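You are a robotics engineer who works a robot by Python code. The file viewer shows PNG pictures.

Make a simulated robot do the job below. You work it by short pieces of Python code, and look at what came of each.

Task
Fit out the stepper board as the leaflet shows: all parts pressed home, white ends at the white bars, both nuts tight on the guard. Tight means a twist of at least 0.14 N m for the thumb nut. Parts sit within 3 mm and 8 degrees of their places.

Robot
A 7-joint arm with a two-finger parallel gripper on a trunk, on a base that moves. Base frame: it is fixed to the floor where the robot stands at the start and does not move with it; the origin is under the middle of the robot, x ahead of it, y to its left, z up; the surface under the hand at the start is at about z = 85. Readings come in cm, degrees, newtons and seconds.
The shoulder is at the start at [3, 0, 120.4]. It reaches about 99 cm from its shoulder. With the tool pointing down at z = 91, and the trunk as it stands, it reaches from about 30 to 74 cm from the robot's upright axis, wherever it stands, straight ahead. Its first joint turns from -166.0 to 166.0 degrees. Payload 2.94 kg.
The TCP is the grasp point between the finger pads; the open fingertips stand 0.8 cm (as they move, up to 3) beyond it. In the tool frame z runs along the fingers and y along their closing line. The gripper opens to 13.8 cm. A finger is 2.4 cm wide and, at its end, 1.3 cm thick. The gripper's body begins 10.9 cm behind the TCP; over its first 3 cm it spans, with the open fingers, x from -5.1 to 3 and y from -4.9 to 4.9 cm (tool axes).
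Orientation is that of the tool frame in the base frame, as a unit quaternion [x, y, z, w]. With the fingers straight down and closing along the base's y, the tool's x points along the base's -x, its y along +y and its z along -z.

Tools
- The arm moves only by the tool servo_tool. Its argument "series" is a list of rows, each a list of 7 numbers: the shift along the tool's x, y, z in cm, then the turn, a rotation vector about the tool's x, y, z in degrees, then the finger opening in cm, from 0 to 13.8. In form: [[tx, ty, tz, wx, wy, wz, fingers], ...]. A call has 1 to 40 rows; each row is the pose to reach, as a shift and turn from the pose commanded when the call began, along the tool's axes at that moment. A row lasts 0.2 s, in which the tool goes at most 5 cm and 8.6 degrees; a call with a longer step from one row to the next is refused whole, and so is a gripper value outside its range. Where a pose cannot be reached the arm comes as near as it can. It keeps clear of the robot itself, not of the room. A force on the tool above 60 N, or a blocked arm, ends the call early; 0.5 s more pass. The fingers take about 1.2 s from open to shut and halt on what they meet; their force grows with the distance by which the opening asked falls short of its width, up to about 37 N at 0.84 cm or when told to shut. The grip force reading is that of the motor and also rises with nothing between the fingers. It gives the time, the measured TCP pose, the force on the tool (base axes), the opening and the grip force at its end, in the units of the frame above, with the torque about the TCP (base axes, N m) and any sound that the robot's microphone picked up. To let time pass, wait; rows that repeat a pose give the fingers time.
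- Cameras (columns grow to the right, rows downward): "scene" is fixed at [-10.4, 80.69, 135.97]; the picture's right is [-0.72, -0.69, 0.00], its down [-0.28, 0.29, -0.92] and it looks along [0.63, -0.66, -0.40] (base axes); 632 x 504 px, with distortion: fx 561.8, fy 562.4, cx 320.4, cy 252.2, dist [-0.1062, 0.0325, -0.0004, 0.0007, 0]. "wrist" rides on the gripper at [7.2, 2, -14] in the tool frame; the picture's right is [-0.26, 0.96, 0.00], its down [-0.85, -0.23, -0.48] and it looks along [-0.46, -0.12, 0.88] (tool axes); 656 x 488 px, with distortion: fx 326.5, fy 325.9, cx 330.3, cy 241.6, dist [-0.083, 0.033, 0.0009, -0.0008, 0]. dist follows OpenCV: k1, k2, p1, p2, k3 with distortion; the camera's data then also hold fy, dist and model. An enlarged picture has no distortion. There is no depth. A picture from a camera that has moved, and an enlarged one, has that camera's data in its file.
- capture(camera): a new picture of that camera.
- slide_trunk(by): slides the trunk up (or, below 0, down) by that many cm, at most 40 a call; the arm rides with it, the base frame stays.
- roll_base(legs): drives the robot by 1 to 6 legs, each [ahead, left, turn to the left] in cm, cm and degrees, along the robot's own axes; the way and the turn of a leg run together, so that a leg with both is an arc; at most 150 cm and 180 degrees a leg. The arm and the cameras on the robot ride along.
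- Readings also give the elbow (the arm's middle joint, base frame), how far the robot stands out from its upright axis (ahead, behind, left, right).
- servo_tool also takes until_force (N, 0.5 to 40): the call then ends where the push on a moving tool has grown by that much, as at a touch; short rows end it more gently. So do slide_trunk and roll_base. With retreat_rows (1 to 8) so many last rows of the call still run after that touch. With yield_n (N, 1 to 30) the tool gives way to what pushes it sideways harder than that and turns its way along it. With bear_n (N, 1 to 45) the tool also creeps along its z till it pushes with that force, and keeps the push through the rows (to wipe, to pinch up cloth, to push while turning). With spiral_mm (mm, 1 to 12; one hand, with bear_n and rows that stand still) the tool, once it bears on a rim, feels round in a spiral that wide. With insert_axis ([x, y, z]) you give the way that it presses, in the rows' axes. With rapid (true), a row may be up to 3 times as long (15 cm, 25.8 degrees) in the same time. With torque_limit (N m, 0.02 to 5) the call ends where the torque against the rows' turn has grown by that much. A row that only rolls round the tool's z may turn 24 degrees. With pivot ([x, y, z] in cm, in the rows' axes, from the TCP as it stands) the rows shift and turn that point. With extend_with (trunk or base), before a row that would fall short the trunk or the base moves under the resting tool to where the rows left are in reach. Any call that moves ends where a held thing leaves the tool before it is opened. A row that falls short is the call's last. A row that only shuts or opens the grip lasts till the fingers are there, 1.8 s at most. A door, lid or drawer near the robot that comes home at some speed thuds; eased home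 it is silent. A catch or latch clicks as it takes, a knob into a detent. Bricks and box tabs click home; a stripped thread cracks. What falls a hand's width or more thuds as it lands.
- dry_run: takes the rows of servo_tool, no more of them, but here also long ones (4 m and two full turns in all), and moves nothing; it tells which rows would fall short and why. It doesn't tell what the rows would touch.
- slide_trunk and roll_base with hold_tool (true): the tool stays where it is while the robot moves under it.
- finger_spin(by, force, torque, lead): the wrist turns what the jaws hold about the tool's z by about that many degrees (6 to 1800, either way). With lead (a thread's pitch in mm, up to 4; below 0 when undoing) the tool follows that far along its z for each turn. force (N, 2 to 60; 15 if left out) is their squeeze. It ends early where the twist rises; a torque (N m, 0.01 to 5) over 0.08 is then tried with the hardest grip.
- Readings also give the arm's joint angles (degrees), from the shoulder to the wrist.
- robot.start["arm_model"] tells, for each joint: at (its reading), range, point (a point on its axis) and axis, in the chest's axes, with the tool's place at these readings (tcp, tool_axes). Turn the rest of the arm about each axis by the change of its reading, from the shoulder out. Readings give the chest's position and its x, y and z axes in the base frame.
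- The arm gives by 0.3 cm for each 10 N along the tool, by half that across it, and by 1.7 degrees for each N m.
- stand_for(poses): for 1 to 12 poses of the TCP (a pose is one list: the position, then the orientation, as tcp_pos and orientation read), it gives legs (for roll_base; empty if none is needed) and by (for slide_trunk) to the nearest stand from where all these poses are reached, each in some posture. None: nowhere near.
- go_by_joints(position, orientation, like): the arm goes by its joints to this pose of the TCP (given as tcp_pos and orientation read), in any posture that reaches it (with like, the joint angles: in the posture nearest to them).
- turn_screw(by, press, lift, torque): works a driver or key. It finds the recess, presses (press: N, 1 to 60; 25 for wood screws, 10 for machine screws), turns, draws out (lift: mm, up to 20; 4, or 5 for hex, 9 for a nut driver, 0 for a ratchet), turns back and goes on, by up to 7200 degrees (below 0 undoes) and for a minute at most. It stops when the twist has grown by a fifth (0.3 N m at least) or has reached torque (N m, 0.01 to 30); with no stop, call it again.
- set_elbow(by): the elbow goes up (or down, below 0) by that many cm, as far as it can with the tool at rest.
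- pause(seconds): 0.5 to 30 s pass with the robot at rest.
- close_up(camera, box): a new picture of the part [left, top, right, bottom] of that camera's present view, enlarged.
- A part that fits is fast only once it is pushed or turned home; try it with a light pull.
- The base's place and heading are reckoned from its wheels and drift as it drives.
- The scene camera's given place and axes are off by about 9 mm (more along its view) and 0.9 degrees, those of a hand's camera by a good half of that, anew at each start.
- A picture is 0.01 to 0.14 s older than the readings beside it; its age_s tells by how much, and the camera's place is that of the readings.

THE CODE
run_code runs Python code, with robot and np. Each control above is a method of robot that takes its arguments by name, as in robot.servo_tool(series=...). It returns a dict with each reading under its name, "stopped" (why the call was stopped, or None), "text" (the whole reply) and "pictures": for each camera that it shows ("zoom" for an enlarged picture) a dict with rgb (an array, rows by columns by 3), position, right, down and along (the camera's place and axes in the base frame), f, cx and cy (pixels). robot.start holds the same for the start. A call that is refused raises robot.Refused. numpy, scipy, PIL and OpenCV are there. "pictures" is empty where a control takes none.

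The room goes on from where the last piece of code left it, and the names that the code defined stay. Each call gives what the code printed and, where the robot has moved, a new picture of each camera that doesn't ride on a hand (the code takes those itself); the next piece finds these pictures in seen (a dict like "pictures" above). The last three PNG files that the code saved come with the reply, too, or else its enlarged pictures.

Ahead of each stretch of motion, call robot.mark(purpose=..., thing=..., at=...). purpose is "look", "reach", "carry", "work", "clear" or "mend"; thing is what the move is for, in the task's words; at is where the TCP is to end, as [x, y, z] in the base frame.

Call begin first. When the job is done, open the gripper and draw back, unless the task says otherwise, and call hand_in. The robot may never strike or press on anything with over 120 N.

Request:
begin()

```text
The code runs in /workdir/runs/start0.
t: 0.0
tcp_pos: [49.61, 11.98, 121.48]
orientation: [-0.001, 1.0, 0.0, 0.0]
wrist_force: [-0.1, -0.8, 0.7]
ft_torque: [0.02, 0.02, 0.0]
width: 13.82
finger_force: 0.0
joint angles: [-19.9, 16.5, -6.9, 87.8, 2.0, 75.8, 12.8]
elbow: [15.97, 4.48, 153.93]
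trunk travel left (down, up): [-42.4, 2.9]
robot x, y, heading: [-0.35, 0.02, -0.1]
stands out: [54.8, 28.3, 28.3, 28.3]
chest position: [-0.09, -0.01, 120.48]
chest axes: [[1.0, 0.0, 0.0], [0.0, 1.0, 0.0], [0.0, 0.0, 1.0]]
at 0 s; pictures: scene
```

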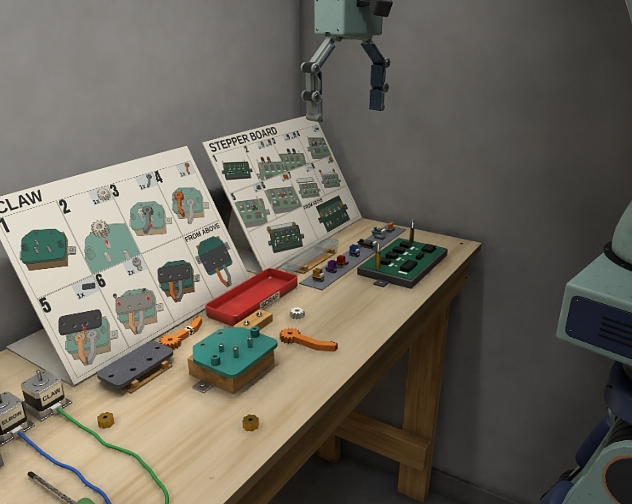

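```python
from PIL import Image
import cv2, json
def save(p,name):
    Image.fromarray(p['rgb']).save(name)
print(robot.start.keys())
print(robot.start['arm_model'])
r=robot.capture(camera='wrist'); w0=r['pictures']['wrist']; save(w0,'w0.png')
print({k:v for k,v in w0.items() if k!='rgb'})
r=robot.close_up(camera='scene',box=[195,110,370,270]); z1=r['pictures']['zoom']; save(z1,'z1.png')
print({k:v for k,v in z1.items() if k!='rgb'}, z1['rgb'].shape)
r=robot.close_up(camera='scene',box=[285,195,455,305]); z2=r['pictures']['zoom']; save(z2,'z2.png')
```

```text
dict_keys(['stopped', 'text', 't', 'tcp_pos', 'orientation', 'wrist_force', 'ft_torque', 'width', 'finger_force', 'joint angles', 'elbow', 'trunk travel left (down, up)', 'robot x, y, heading', 'stands out', 'chest position', 'chest axes', 'pictures', 'arm_model'])
{'at': [-19.92, 16.5, -6.91, 87.85, 2.01, 75.77, 12.82], 'range': [[-164.0, 164.0], [-84.0, 118.0], [-147.0, 147.0], [2.0, 147.0], [-164.0, 164.0], [-115.0, 115.0], [-172.0, 172.0]], 'point': [[3.0, 0.0, -14.0], [3.0, 0.0, 0.0], [5.89, 1.05, 10.36], [15.82, 4.21, 33.55], [27.19, 6.92, 34.11], [49.69, 12.03, 28.27], [49.69, 12.03, 21.27]], 'axis': [[0.0, 0.0, -1.0], [-0.3408, 0.9402, 0.0], [0.267, 0.0968, 0.9588], [-0.2299, 0.9726, -0.0341], [0.9452, 0.2148, -0.2457], [-0.2216, 0.9751, -0.0002], [0.0001, -0.0002, -1.0]], 'slides': [False, False, False, False, False, False, False], 'tcp': [49.69, 12.02, 1.07], 'tool_axes': [[-1.0, 0.0003, -0.0001], [0.0003, 1.0, -0.0002], [0.0001, -0.0002, -1.0]]}
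{'position': array([ 42.33,  14.05, 135.45]), 'right': array([2.619e-01, 9.651e-01, 5.000e-04]), 'down': array([ 0.8491, -0.2306,  0.4754]), 'along': array([ 0.4589, -0.1241, -0.8797]), 'f': 326.5, 'cx': 330.3, 'cy': 241.6, 'fy': 325.9, 'dist': array([-0.083 ,  0.033 ,  0.0009, -0.0008,  0.    ]), 'model': 'radial', 'age_s': 0.078}
{'position': array([-10.4 ,  80.69, 135.97]), 'right': array([-0.7216, -0.6923,  0.    ]), 'down': array([-0.277 ,  0.2887, -0.9165]), 'along': array([ 0.6344, -0.6614, -0.4001]), 'f': 1752.4, 'cx': 436.0, 'cy': 448.4, 'age_s': 0.091} (504, 632, 3)
at 0 s; pictures: w0.png, z1.png, z2.png
```

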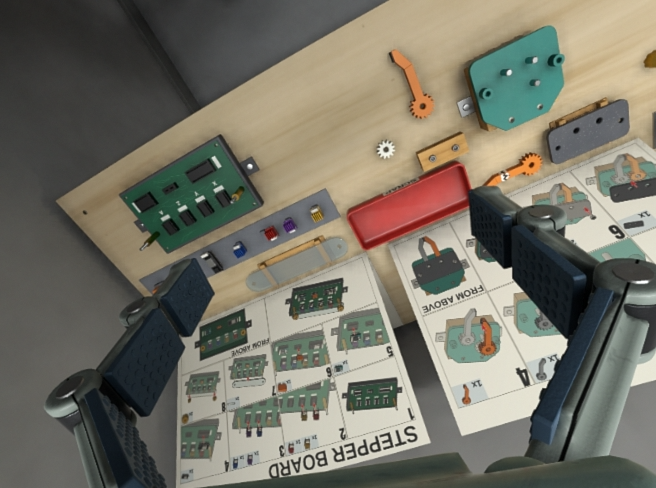

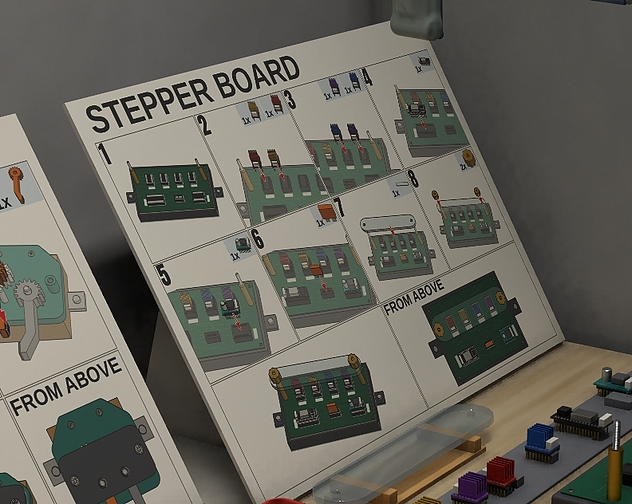

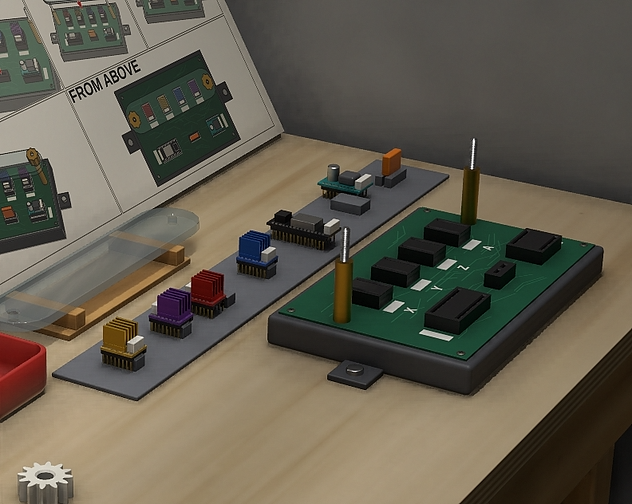

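```python
def zoom(cam,box,name=None,rot=0):
    p=robot.close_up(camera=cam,box=[int(round(b)) for b in box])['pictures']['zoom']
    if name:
        im=Image.fromarray(p['rgb'])
        if rot: im=im.rotate(rot,expand=True)
        im.save(name)
    return p
a=zoom('wrist',[170,280,420,488],'a.png',180)
b=zoom('wrist',[180,295,270,370],'b.png',180)
c=zoom('wrist',[270,265,370,335],'c.png',180)
```

```text
at 0 s; pictures: a.png, b.png, c.png
```

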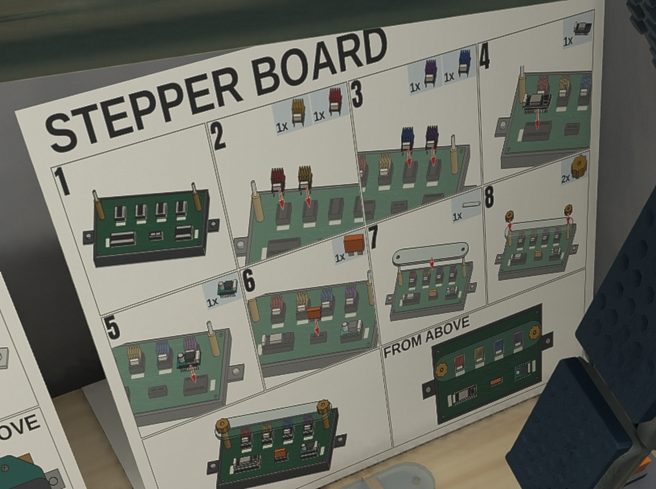

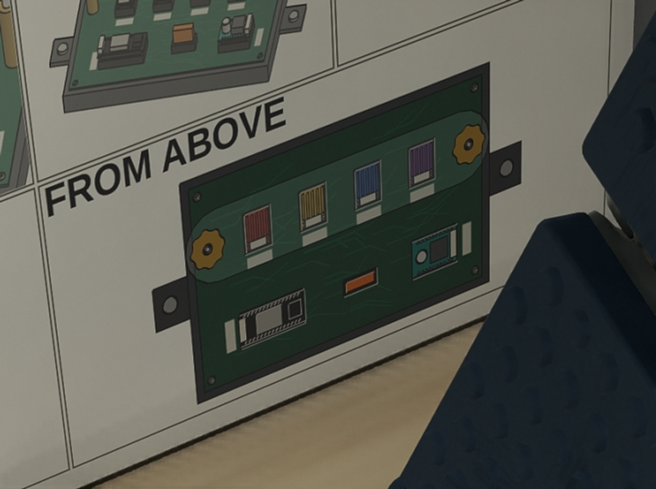

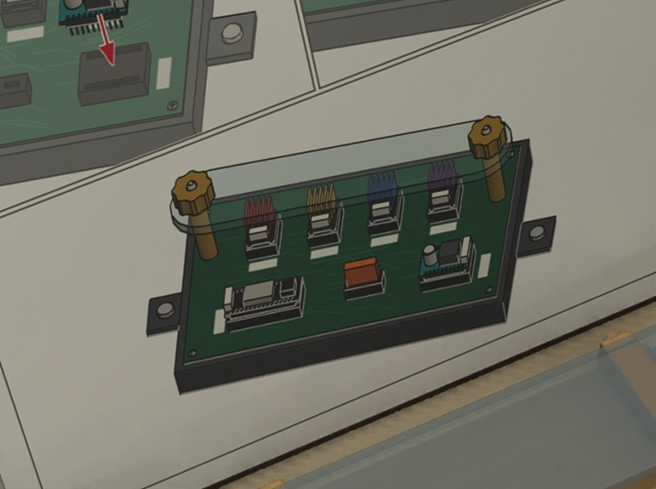

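```python
a=zoom('wrist',[270,385,370,460],'a.png',180)
b=zoom('wrist',[205,405,305,480],'b.png',180)
c=zoom('wrist',[165,410,265,485],'c.png',180)
```

```text
at 0 s; pictures: a.png, b.png, c.png
```

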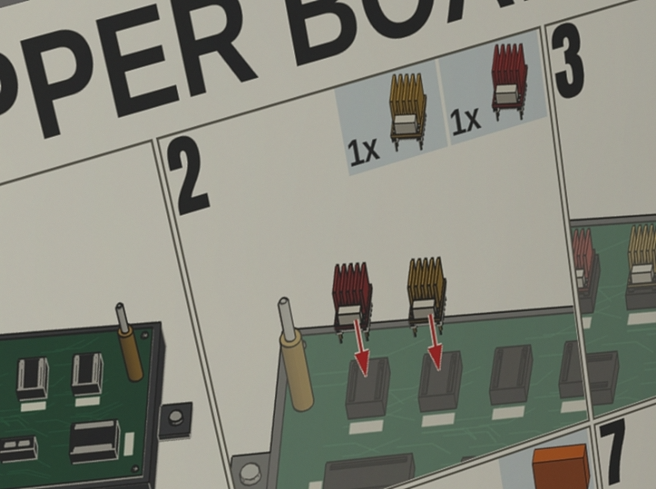

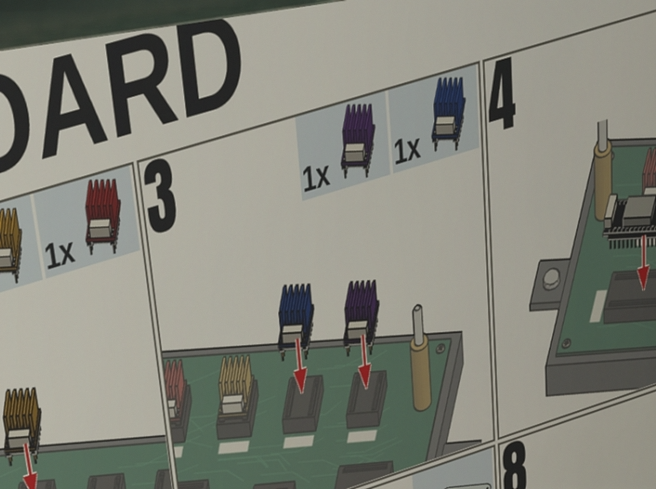

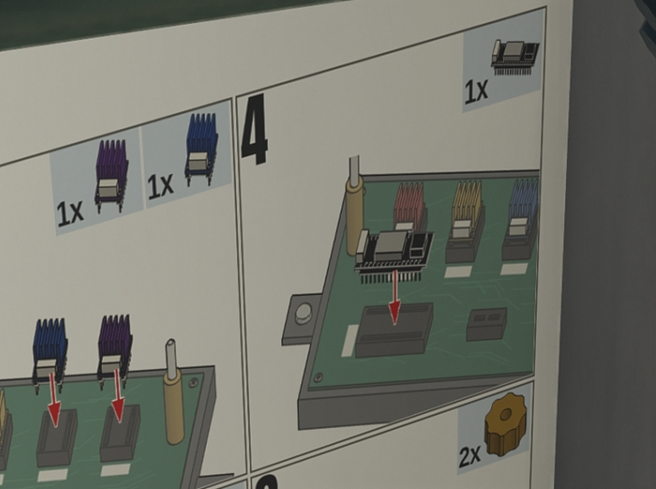

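```python
a=zoom('wrist',[305,310,405,385],'a.png',180)
b=zoom('wrist',[245,325,345,400],'b.png',180)
c=zoom('wrist',[175,350,275,425],'c.png',180)
```

```text
at 0 s; pictures: a.png, b.png, c.png
```

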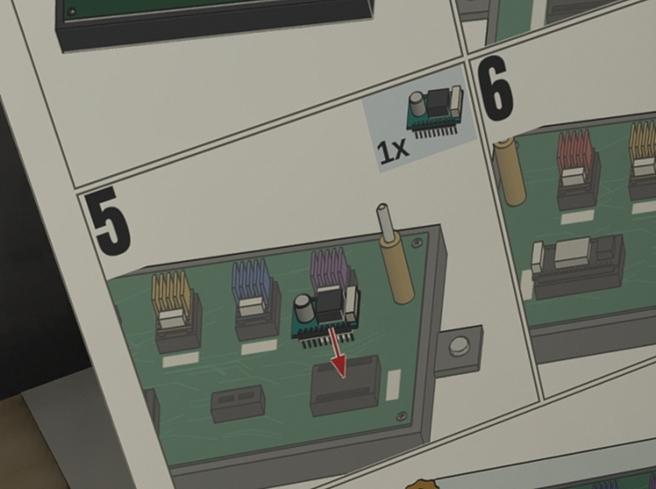

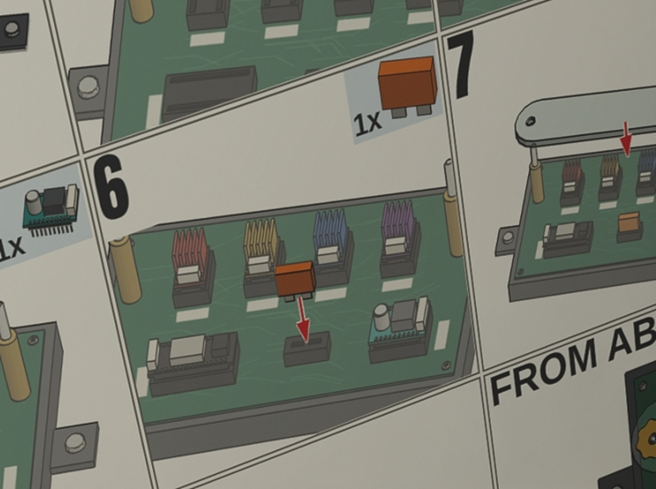

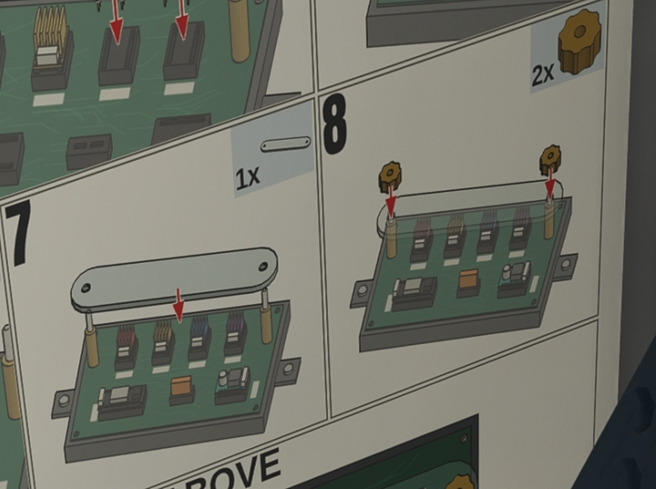

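```python
a=zoom('wrist',[110,130,280,260],'a.png')
b=zoom('wrist',[185,185,350,305],'b.png')
c=zoom('scene',[70,370,290,460],'c.png')
```

```text
at 0 s; pictures: a.png, b.png, c.png
```

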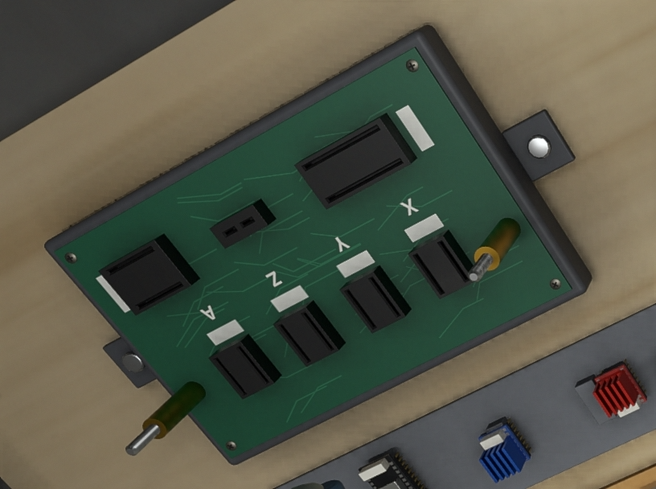

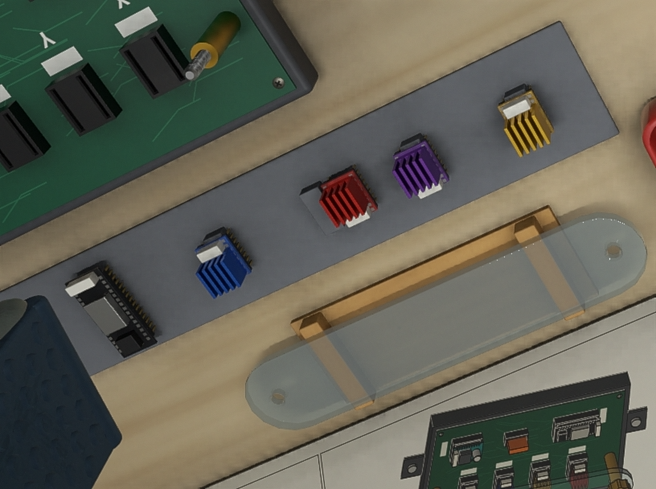

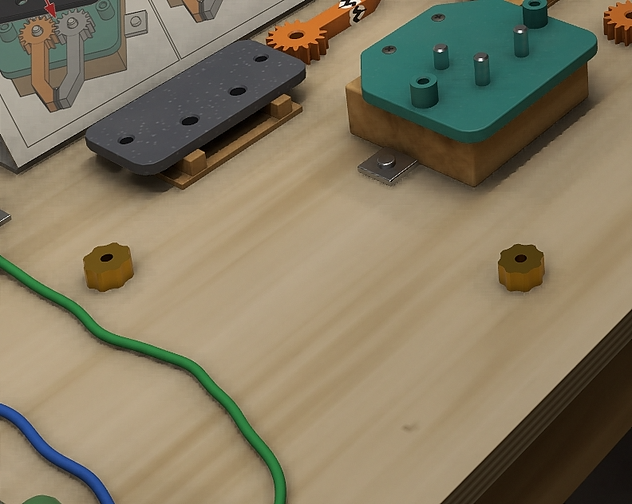

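```python
a=zoom('scene',[300,240,370,295],'a.png')
b=zoom('scene',[345,210,415,265],'b.png')
c=zoom('scene',[0,140,260,390],'c.png')
```

```text
at 0 s; pictures: a.png, b.png, c.png
```

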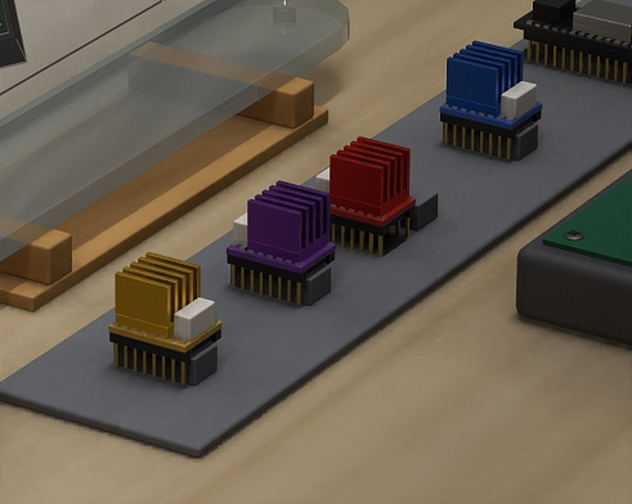

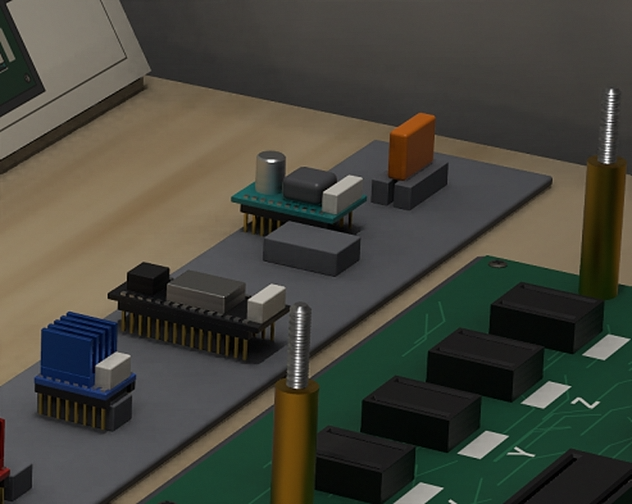

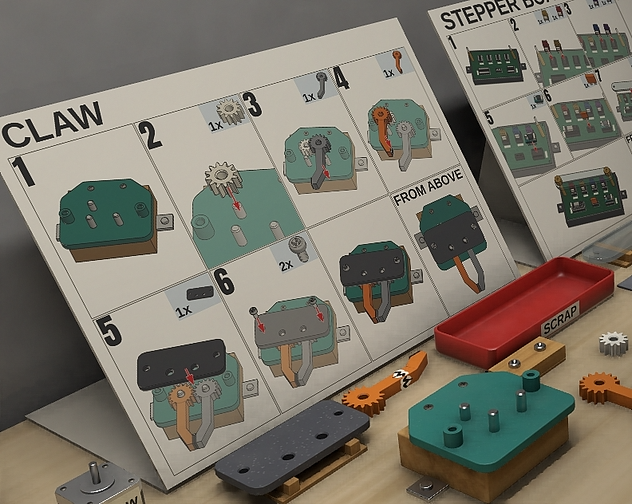

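```python
from scipy.spatial.transform import Rotation as Rot, Slerp
from scipy.optimize import least_squares
np.set_printoptions(precision=3,suppress=True,linewidth=160)
def camR(p): return np.array([p['right'],p['down'],p['along']],float).T
def nrm(p,u,v):
    if 'dist' in p and p['dist'] is not None:
        K=np.array([[p['f'],0,p['cx']],[0,p.get('fy',p['f']),p['cy']],[0,0,1]])
        x,y=cv2.undistortPoints(np.array([[[u,v]]],float),K,np.array(p['dist'],float))[0,0]
    else: x,y=(u-p['cx'])/p['f'],(v-p['cy'])/p.get('fy',p['f'])
    return np.array([x,y,1.])
def ray(p,u,v):
    d=camR(p)@nrm(p,u,v); return np.array(p['position'],float),d/np.linalg.norm(d)
def hit(p,u,v,z):
    o,d=ray(p,u,v); return o+d*(z-o[2])/d[2]
def tri(obs):
    A=np.zeros((3,3));b=np.zeros(3);L=[]
    for p,u,v in obs:
        o,d=ray(p,u,v);M=np.eye(3)-np.outer(d,d);A+=M;b+=M@o;L.append((o,M))
    X=np.linalg.solve(A,b); return X,[round(float(np.linalg.norm(M@(X-o))),3) for o,M in L]
def proj(p,X):
    c=(np.atleast_2d(X)-p['position'])@camR(p); x=c[:,0]/c[:,2];y=c[:,1]/c[:,2]
    if 'dist' in p and p['dist'] is not None:
        k1,k2,p1,p2,k3=p['dist'];r2=x*x+y*y;s=1+k1*r2+k2*r2*r2+k3*r2**3
        x,y=x*s+2*p1*x*y+p2*(r2+2*x*x),y*s+p1*(r2+2*y*y)+2*p2*x*y
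    return np.c_[x*p['f']+p['cx'],y*p.get('fy',p['f'])+p['cy']]
W0b=zoom('wrist',[110,130,280,260])
W0p=zoom('wrist',[185,185,350,305])
S1=zoom('scene',[300,240,370,295]); S2=zoom('scene',[345,210,415,265]); Sn=zoom('scene',[70,370,290,460])
Sb=zoom('scene',[352,212,452,292],'a.png')
for n,o in dict(post1=[(W0b,473,275),(z2,346,228)],post2=[(W0b,131,450),(z2,474,139)],
  sc1=[(W0b,412,65),(z2,461,353)],sc2=[(W0b,555,283),(z2,285,314)],sc3=[(W0b,231,445),(z2,427,210)],sc4=[(W0b,70,258),(z2,584,244)],
  tab=[(W0b,540,146),(z2,354,368)],
  yelw=[(W0p,515,106),(S1,194,308)],bluew=[(W0p,210,251),(S1,519,89)],nanow=[(W0p,85,283),(S2,267,291)]).items():
    print(n,*tri(o))
print(hit(Sn,107,257,86),hit(Sn,521,258,86))
print(hit(z2,392,153,88),hit(z2,345,183,86.5))
r=robot.start
```

```text
post1 [55.026 -4.427 91.336] [0.261, 0.261]
post2 [ 58.868 -22.266  90.843] [0.195, 0.195]
sc1 [47.487 -5.447 85.763] [0.219, 0.219]
sc2 [58.188 -3.384 85.387] [0.144, 0.144]
sc3 [ 61.927 -21.93   85.287] [0.253, 0.253]
sc4 [ 51.369 -24.018  85.361] [0.156, 0.156]
tab [52.232 -2.055 84.455] [0.269, 0.269]
yelw [61.458  5.881 85.95 ] [0.314, 0.314]
bluew [64.72  -9.325 85.627] [0.328, 0.328]
nanow [ 64.755 -15.482  85.628] [0.373, 0.373]
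[51.403 58.281 86.   ] [37.084 44.642 86.   ]
[ 65.468 -23.074  88.   ] [ 66.677 -19.769  86.5  ]
at 0 s; pictures: a.png
```

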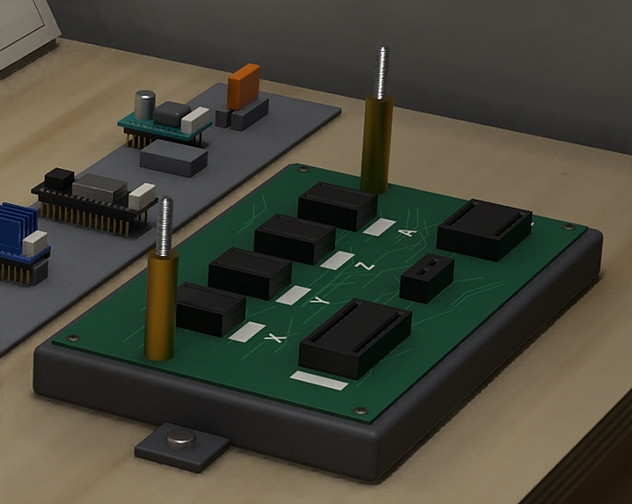

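```python
s0=robot.start['pictures']['scene']
print('corner',tri([(s0,481,243),(w0,56,201)]))
for z in (83.8,85):
    print(z,hit(s0,481,243,z),hit(s0,222,503,z),hit(w0,56,201,z),hit(w0,388,0,z))
    print('nuts',hit(Sn,107,257,z+1.1),hit(Sn,521,258,z+1.1), 'fuse',hit(S2,410,190,z+.5),'teal',hit(S2,298,230,z+.3))
    print('leaf',hit(s0,362,218,z),hit(w0,368,254,z))
print('leaf top',tri([(s0,203,142),(w0,430,442)]))
print('guard holes',hit(W0p,279,397,85.7),hit(W0p,614,251,85.7))
print('red',tri([(W0p,347,200),(S1,370,152)]),'purple',tri([(W0p,418,172),(S1,291,198)]))
print('leg',hit(s0,420,497,0), hit(s0,420,497,20))
def Q(yaw): return (Rot.from_euler('z',yaw,degrees=True)*Rot.from_quat([0,1,0,0])).as_quat()
poses=[[54,56,87.5,*Q(30)],[39,42,87.5,*Q(30)],[68.5,-26,89,*Q(-78)],[68,-21,88,*Q(11)],[69.5,-1,88,*Q(-78)],[59,-22,93,*Q(0)],[50,-9,89,*Q(100)],[64,-3,89,*Q(100)],[64,-3,98,*Q(100)],[68.5,-26,98,*Q(-78)]]
print(robot.stand_for(poses=[[float(x) for x in p] for p in poses])['text'])
print(robot.stand_for(poses=[[float(x) for x in p] for p in poses[1:]])['text'])
g=zoom('scene',[280,0,420,130],'a.png')
g2=zoom('scene',[300,200,632,504],'b.png')
```

```text
corner (array([ 48.869, -38.315,  83.029]), [0.016, 0.016])
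83.8 [ 48.003 -36.607  83.8  ] [30.199 54.894 83.8  ] [ 48.782 -37.53   83.8  ] [36.137 23.683 83.8  ]
nuts [52.764 57.787 84.9  ] [38.13  43.848 84.9  ] fuse [ 68.188 -26.824  84.3  ] teal [ 68.878 -22.673  84.1  ]
leaf [ 80.173 -29.956  83.8  ] [73.596 12.774 83.8  ]
85 [ 46.66  -33.909  85.   ] [29.265 55.488 85.   ] [ 48.633 -36.331  85.   ] [36.281 23.459 85.   ]
nuts [51.279 58.326 86.1  ] [36.989 44.714 86.1  ] fuse [ 66.362 -24.327  85.5  ] teal [ 67.044 -20.282  85.3  ]
leaf [ 78.09  -27.411  85.   ] [72.869 12.804 85.   ]
leaf top (array([ 86.264,  15.274, 111.362]), [0.576, 0.576])
guard holes [73.217 -9.072 85.7  ] [69.682  8.294 85.7  ]
red (array([63.45 , -2.232, 86.597]), [0.365, 0.365]) purple (array([62.932,  1.144, 86.677]), [0.382, 0.382])
leg [ 53.534 -30.016   0.   ] [ 44.13  -13.732  20.   ]
legs: [[22.5, 7.5, 0.0]]
by: 0.0
legs: [[15.0, 0.0, 0.0]]
by: 0.0
at 0 s; pictures: scene, a.png, b.png
```

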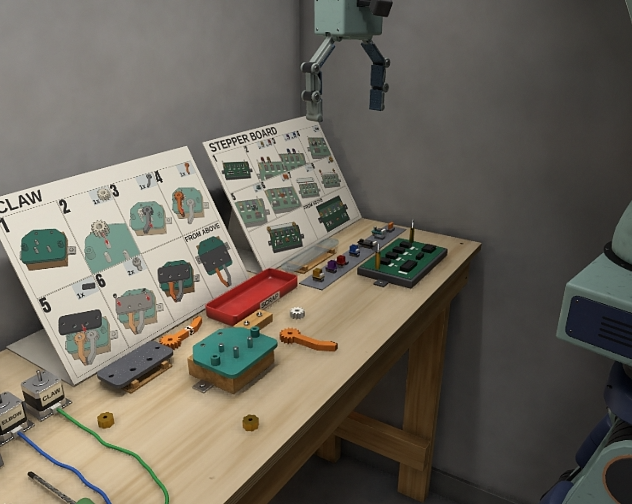

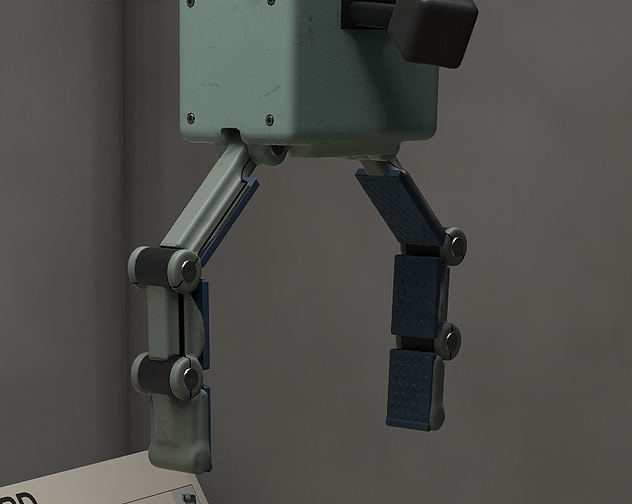

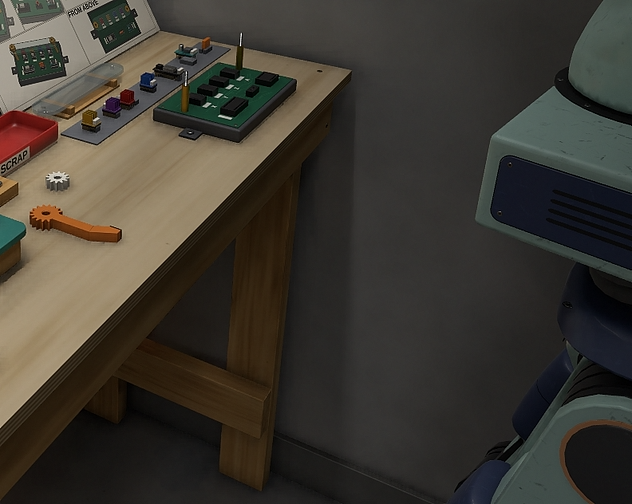

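```python
import pickle
VIEWS={}
last=None
def show(r):
    global last
    last=r
    print('t',r['t'],'stop',r['stopped'],'pos',r['tcp_pos'],'ypr',np.round(ypr(r['orientation']),2),'F',r['wrist_force'],'T',r['ft_torque'],'w',r['width'],'ff',r['finger_force'],'j',r['joint angles'])
def ypr(q): return (Rot.from_quat(q)*Rot.from_quat([0,1,0,0]).inv()).as_euler('ZYX',degrees=True)
robot.mark(purpose='reach',thing='red driver',at=[57.6,18,121.5])
r=robot.roll_base(legs=[[8,6,0]]); print(r['text']); show(r)
c=robot.capture(camera='wrist'); print(c['text']); print(c.keys()); w1=c['pictures']['wrist']; save(w1,'a.png')
```

```text
t: 1.5
tcp_pos: [57.48, 18.04, 121.47]
orientation: [-0.002, 1.0, 0.0, 0.0]
wrist_force: [-0.4, 0.7, 0.2]
ft_torque: [-0.01, 0.01, 0.0]
width: 13.82
finger_force: 0.0
joint angles: [-19.9, 16.5, -6.9, 87.9, 2.0, 75.8, 12.8]
elbow: [23.47, 10.2, 154.07]
trunk travel left (down, up): [-42.4, 2.9]
robot x, y, heading: [7.52, 5.87, 0.3]
stands out: [54.8, 28.3, 28.3, 28.3]
chest position: [7.67, 5.95, 120.32]
chest axes: [[1.0, 0.0017, -0.0003], [-0.0017, 1.0, -0.0003], [0.0003, 0.0003, 1.0]]
t 1.5 stop None pos [57.48, 18.04, 121.47] ypr [0.23 0.   0.  ] F [-0.4, 0.7, 0.2] T [-0.01, 0.01, 0.0] w 13.82 ff 0.0 j [-19.9, 16.5, -6.9, 87.9, 2.0, 75.8, 12.8]
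taken
dict_keys(['stopped', 'text', 'taken', 'pictures'])
at 1 s; pictures: scene, a.png
```

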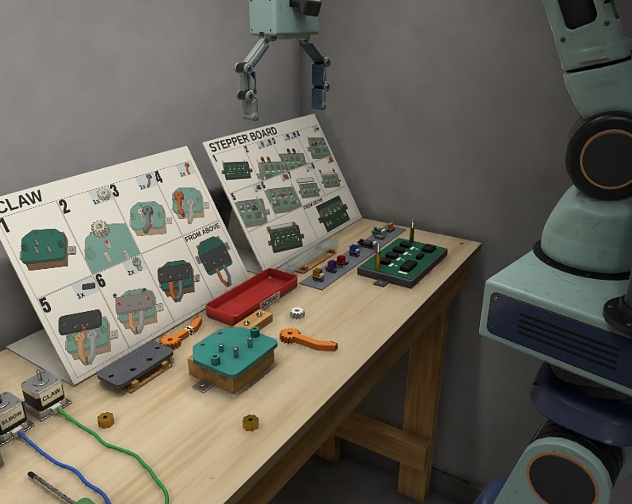

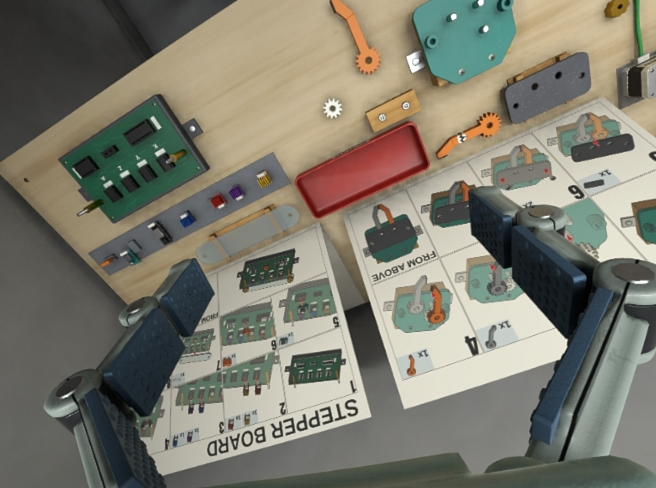

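```python
import time
def mosaic(cam,box=None,Z=6):
    base=robot.capture(camera=cam)['pictures'][cam]
    H,W=base['rgb'].shape[:2]
    if box is None: box=[0,0,W,H]
    box=[max(0,box[0]),max(0,box[1]),min(W,box[2]),min(H,box[3])]
    tw,th=W/Z,H/Z
    nx=max(1,int(np.ceil((box[2]-box[0]-tw)/(tw*0.8)))+1); ny=max(1,int(np.ceil((box[3]-box[1]-th)/(th*0.8)))+1)
    tiles=[]
    for y in np.linspace(box[1],box[3]-th,ny):
        for x in np.linspace(box[0],box[2]-tw,nx):
            tiles.append(zoom(cam,[max(x,0),max(y,0),max(x,0)+tw,max(y,0)+th]))
    F=base['f']*Z; MW,MH=int(W*Z*1.12),int(H*Z*1.12); cx,cy=MW/2,MH/2
    K=np.array([[base['f'],0,base['cx']],[0,base['fy'],base['cy']],[0,0,1]]);Kn=np.array([[F,0,cx],[0,F,cy],[0,0,1]])
    m1,m2=cv2.initUndistortRectifyMap(K,np.array(base['dist']),None,Kn,(MW,MH),cv2.CV_32FC1)
    bg=cv2.remap(base['rgb'],m1,m2,cv2.INTER_LINEAR).astype(np.float32)
    acc=bg*1e-4; wt=np.full((MH,MW),1e-4,np.float32)
    wy=np.minimum(np.arange(H),np.arange(H)[::-1]).clip(0,60)/60.;wx=np.minimum(np.arange(W),np.arange(W)[::-1]).clip(0,60)/60.
    w=np.outer(wy,wx).astype(np.float32)
    for t in tiles:
        s=F/t['f']; ox=cx-s*t['cx']; oy=cy-s*t['cy']
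        x0,y0=max(0,int(ox)),max(0,int(oy)); x1,y1=min(MW,int(ox+s*W)+1),min(MH,int(oy+s*H)+1)
        A=np.array([[s,0,ox-x0],[0,s,oy-y0]])
        im=cv2.warpAffine(t['rgb'],A,(x1-x0,y1-y0),flags=cv2.INTER_CUBIC,borderMode=cv2.BORDER_REPLICATE).astype(np.float32); ww=cv2.warpAffine(w,A,(x1-x0,y1-y0))
        b=bg[y0:y1,x0:x1]; ok=(ww>0.2)&(b.sum(2)>0)
        g=b[ok].mean()/max(im[ok].mean(),1) if ok.any() else 1
        acc[y0:y1,x0:x1]+=im*g*ww[...,None]; wt[y0:y1,x0:x1]+=ww
    m=dict(rgb=(acc/wt[...,None]).clip(0,255).astype(np.uint8),f=F,cx=cx,cy=cy,base=base,cam=cam)
    for k in ('position','right','down','along'): m[k]=np.array(base[k],float)
    m['nom']={k:m[k].copy() for k in ('position','right','down','along')}
    m['tcp']=np.array(last['tcp_pos']); m['q']=np.array(last['orientation']); m['width']=last['width']
    return m
t=time.time(); VIEWS['w1']=mosaic('wrist'); print(time.time()-t)
t=time.time(); VIEWS['s']=mosaic('scene',[80,110,490,440]); print(time.time()-t)
m=VIEWS['w1']; Image.fromarray(m['rgb'][650:2000,400:2100]).save('a.png')
print(w1['position'],w1['right'],w1['down'],w1['along'])
```

```text
63.851250886917114
26.748222827911377
[ 50.15  20.14 135.43] [ 0.261  0.965 -0.001] [ 0.85  -0.229  0.475] [ 0.458 -0.125 -0.88 ]
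at 1 s; pictures: a.png
```

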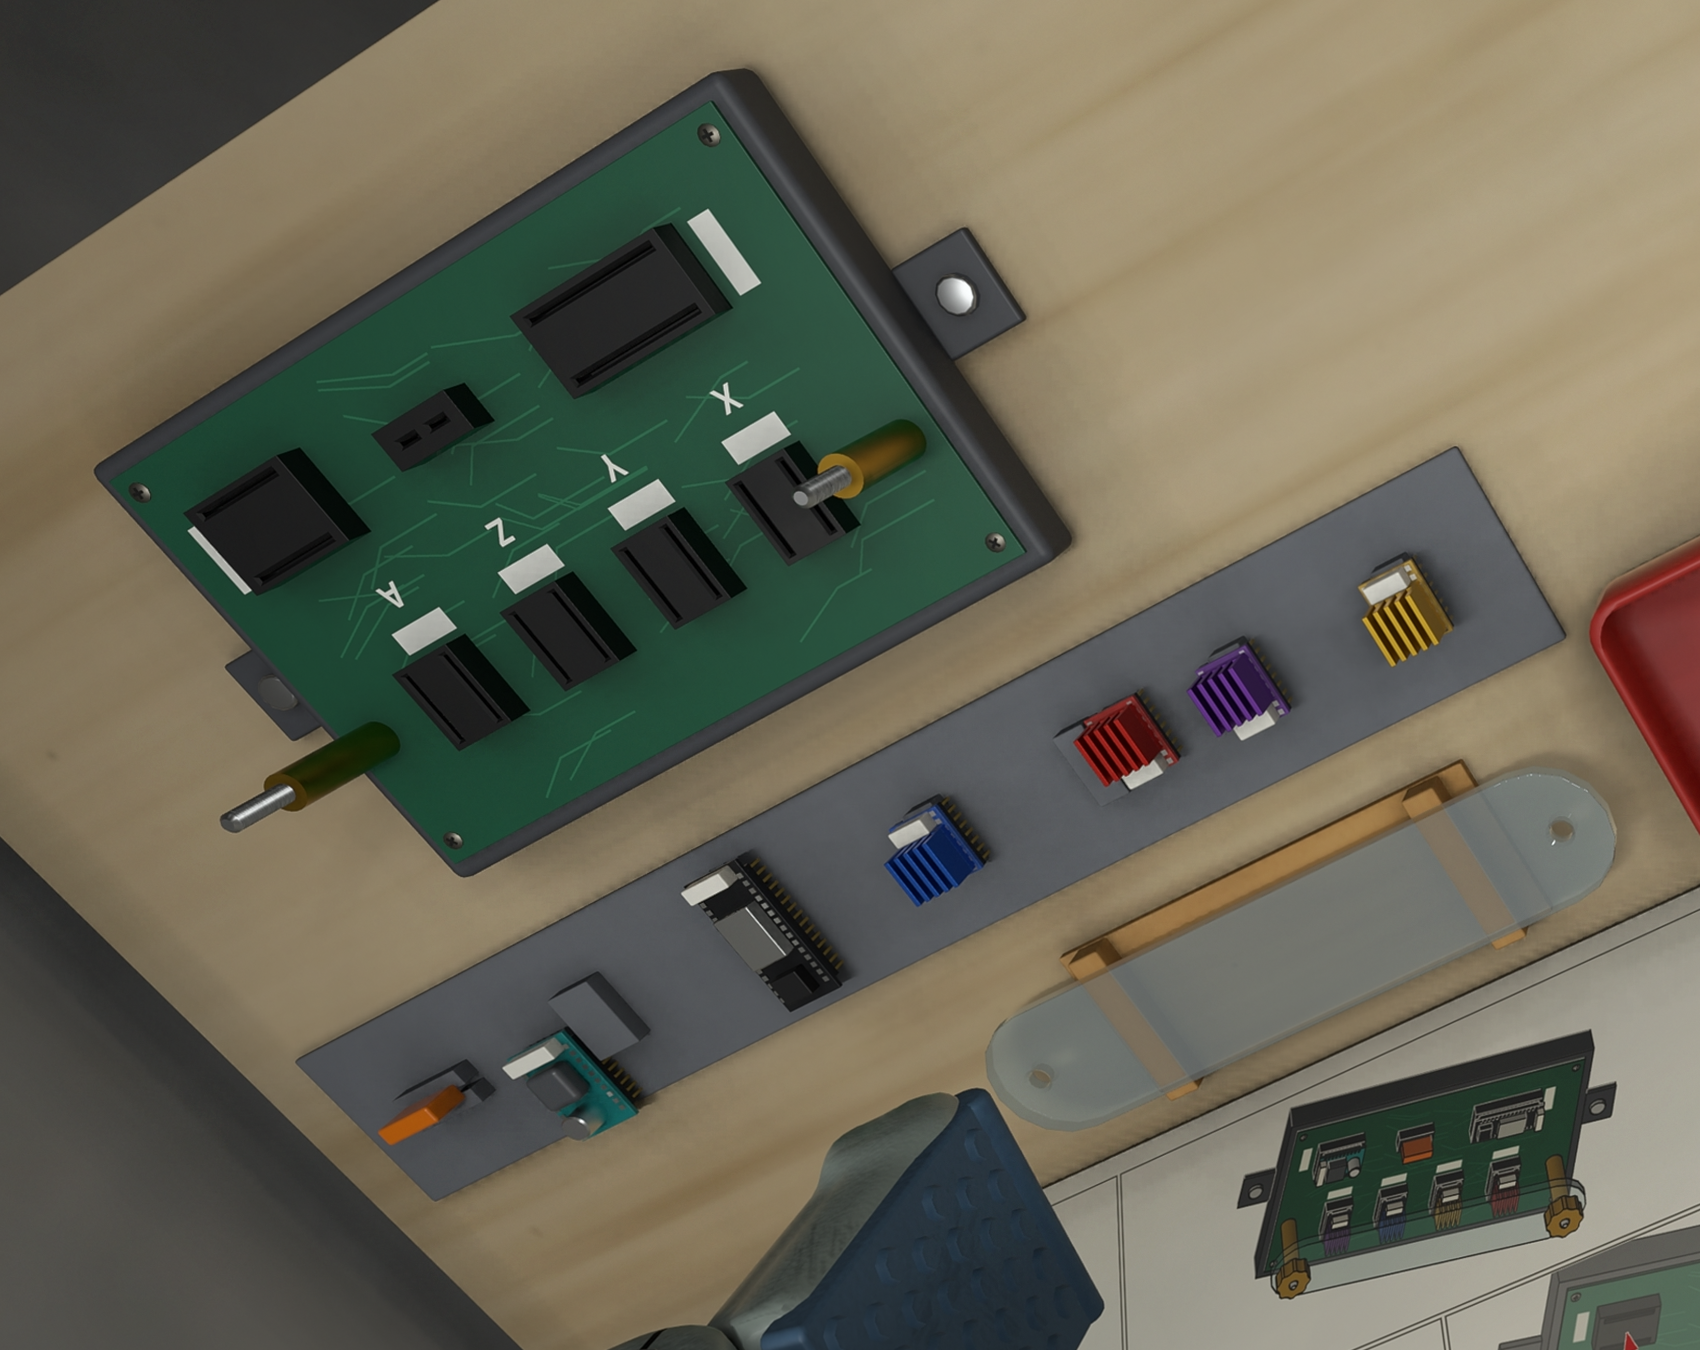

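```python
from scipy.ndimage import gaussian_filter1d
R0=Rot.from_quat([0,1,0,0])
def RY(yaw,tilt=(0,0)): return Rot.from_rotvec([tilt[0],tilt[1],0],degrees=True)*Rot.from_euler('z',yaw,degrees=True)*R0
CMD=dict(p=np.array(last['tcp_pos'],float),yaw=float(ypr(last['orientation'])[0]),tilt=np.zeros(2),w=13.8)
def sync(r=None):
    r=r or last
    y=ypr(r['orientation'])[0]; y+=360*round((CMD['yaw']-y)/360)
    d=(Rot.from_quat(r['orientation'])*RY(y).inv()).as_rotvec(degrees=True)
    CMD.update(p=np.array(r['tcp_pos'],float),yaw=float(y),tilt=d[:2])
def plan(wps,v=4.0,wv=8.0,blend=0.6,dw=2.0):
    # wps: list of (pos, yaw, width[, tilt])
    P=[np.r_[CMD['p'],CMD['yaw'],CMD['w'],CMD['tilt']]]
    for w in wps: P.append(np.r_[w[0],w[1],w[2],w[3] if len(w)>3 else (0,0)])
    P=np.array(P,float); d=np.diff(P,axis=0)
    T=np.maximum.reduce([np.linalg.norm(d[:,:3],axis=1)/v,np.linalg.norm(d[:,[3,5,6]],axis=1)/wv,np.abs(d[:,4])/dw,np.full(len(d),0.3)])
    tt=np.r_[0,np.cumsum(T)]; pad=1.5*blend
    ts=np.arange(-4*blend-1,tt[-1]+4*blend+1,0.02)
    S=np.array([np.interp(ts,tt,P[:,k]) for k in range(7)]).T
    if blend>0: S=gaussian_filter1d(S,blend/0.02,axis=0,mode='nearest')
    n=max(1,int(np.ceil(tt[-1]+2*pad)))
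    tr=np.linspace(-pad,tt[-1]+pad,n+1)[1:]
    out=np.array([np.interp(tr,ts,S[:,k]) for k in range(7)]).T; out[-1]=P[-1]
    return out
def rows_of(S):
    Rc=RY(CMD['yaw'],CMD['tilt']); rows=[]
    for s in S:
        rv=(Rc.inv()*RY(s[3],s[5:7])).as_rotvec(degrees=True)
        rows.append([round(float(x),4) for x in np.r_[Rc.inv().apply(s[:3]-CMD['p']),rv,np.clip(s[4],0,13.8)]])
    return rows
def run(S,**kw):
    S=np.array(S,float)
    while len(S):
        n=len(S) if len(S)<=40 else (len(S)+1)//2 if len(S)<=80 else 40
        s,S=S[:n],S[n:]
        r=robot.servo_tool(series=rows_of(s),**kw); e=s[-1]
        CMD.update(p=e[:3].copy(),yaw=float(e[3]),w=float(e[4]),tilt=e[5:7].copy()); show(r)
        extra=[l for l in r['text'].split('\n') if l.split(':')[0] not in ('t','tcp_pos','orientation','wrist_force','ft_torque','width','finger_force','joint angles','elbow','trunk travel left (down, up)','robot x, y, heading','stands out','chest position','chest axes')]
        if extra: print('   ',extra)
        if r['stopped']: sync(r); break
    return r
def go(wps,v=4.0,wv=8.0,blend=0.6,**kw): return run(plan(wps,v,wv,blend),**kw)
S=plan([([59.5,-3.5,102],11.5,2.4)])
print(len(S),robot.dry_run(series=rows_of(S))['text'])
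robot.mark(purpose='reach',thing='red driver',at=[63.5,-2.2,89])
r=run(S)
VIEWS['w2']=mosaic('wrist'); save(VIEWS['w2']['base'],'a.png')
u,v=proj(s0,last['tcp_pos'])[0]
G2=zoom('scene',[u-52,v-50,u+53,v+34],'b.png')
```

```text
10 every row is in reach
t 4.0 stop None pos [59.66, -3.8, 102.0] ypr [10.91  0.13 -0.1 ] F [-0.4, 0.5, 0.0] T [0.02, 0.01, -0.01] w 2.41 ff 0.0 j [4.2, 30.8, -9.2, 100.8, 6.0, 49.0, -27.0]
    ["joints allow a turn about the tool's z of: [240.0, -200.0]"]
at 4 s; pictures: scene, a.png, b.png
```

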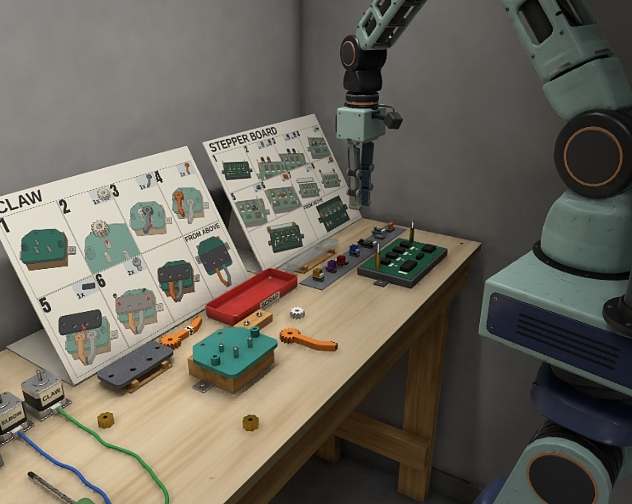

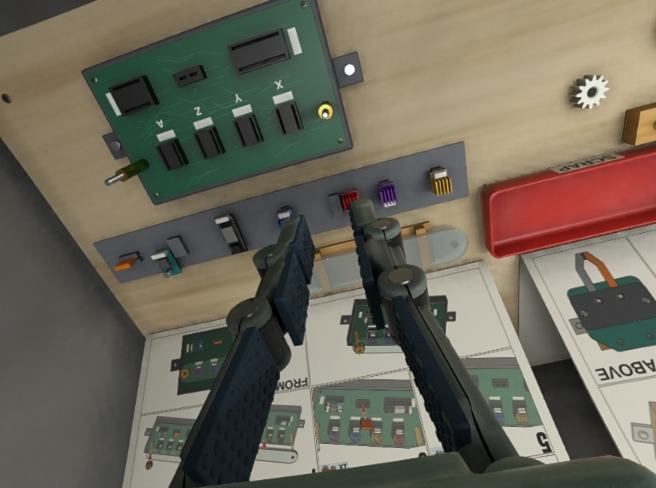

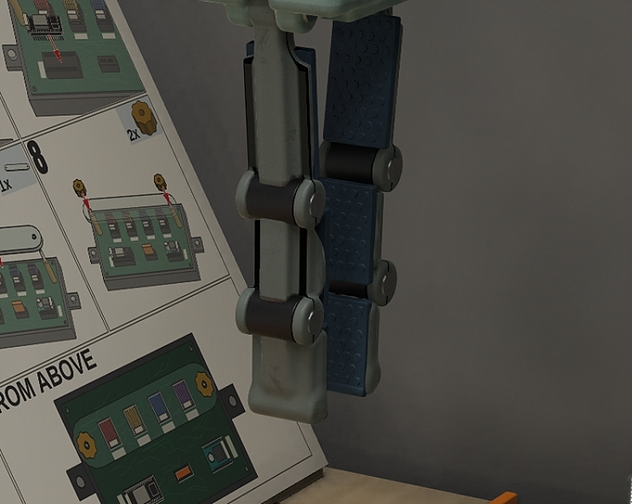

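```python
def crop(m,box,name,s=1.0,gamma=1.0,grid=0,pts=None,lines=None):
    x0,y0,x1,y1=[int(round(b)) for b in box]
    A=np.array([[s,0,-x0*s],[0,s,-y0*s]],float)
    im=cv2.warpAffine(m['rgb'],A,(int((x1-x0)*s),int((y1-y0)*s)),flags=cv2.INTER_CUBIC)
    im=((im/255.)**gamma*255).astype(np.uint8)
    T=lambda X:((proj(m,X)-[x0,y0])*s*16).round().astype(int)
    if lines is not None:
        for L in lines:
            col=(0,255,255)
            if isinstance(L,tuple): L,col=L
            cv2.polylines(im,[T(np.array(L)).reshape(-1,1,2)],False,col,1,cv2.LINE_AA,4)
    if pts is not None:
        for q in T(np.array(pts)): cv2.circle(im,tuple(int(a) for a in q),48,(255,0,255),1,cv2.LINE_AA,4)
    if name: Image.fromarray(im).save(name)
    return im
m=VIEWS['w2']
crop(m,[600,100,2500,1450],'a.png',1,0.6)
crop(m,[700,1000,3200,1950],'b.png',0.8,0.7)
crop(m,[1700,1300,2700,2200],'c.png',1,0.5)
```

```text
at 4 s; pictures: a.png, b.png, c.png
```

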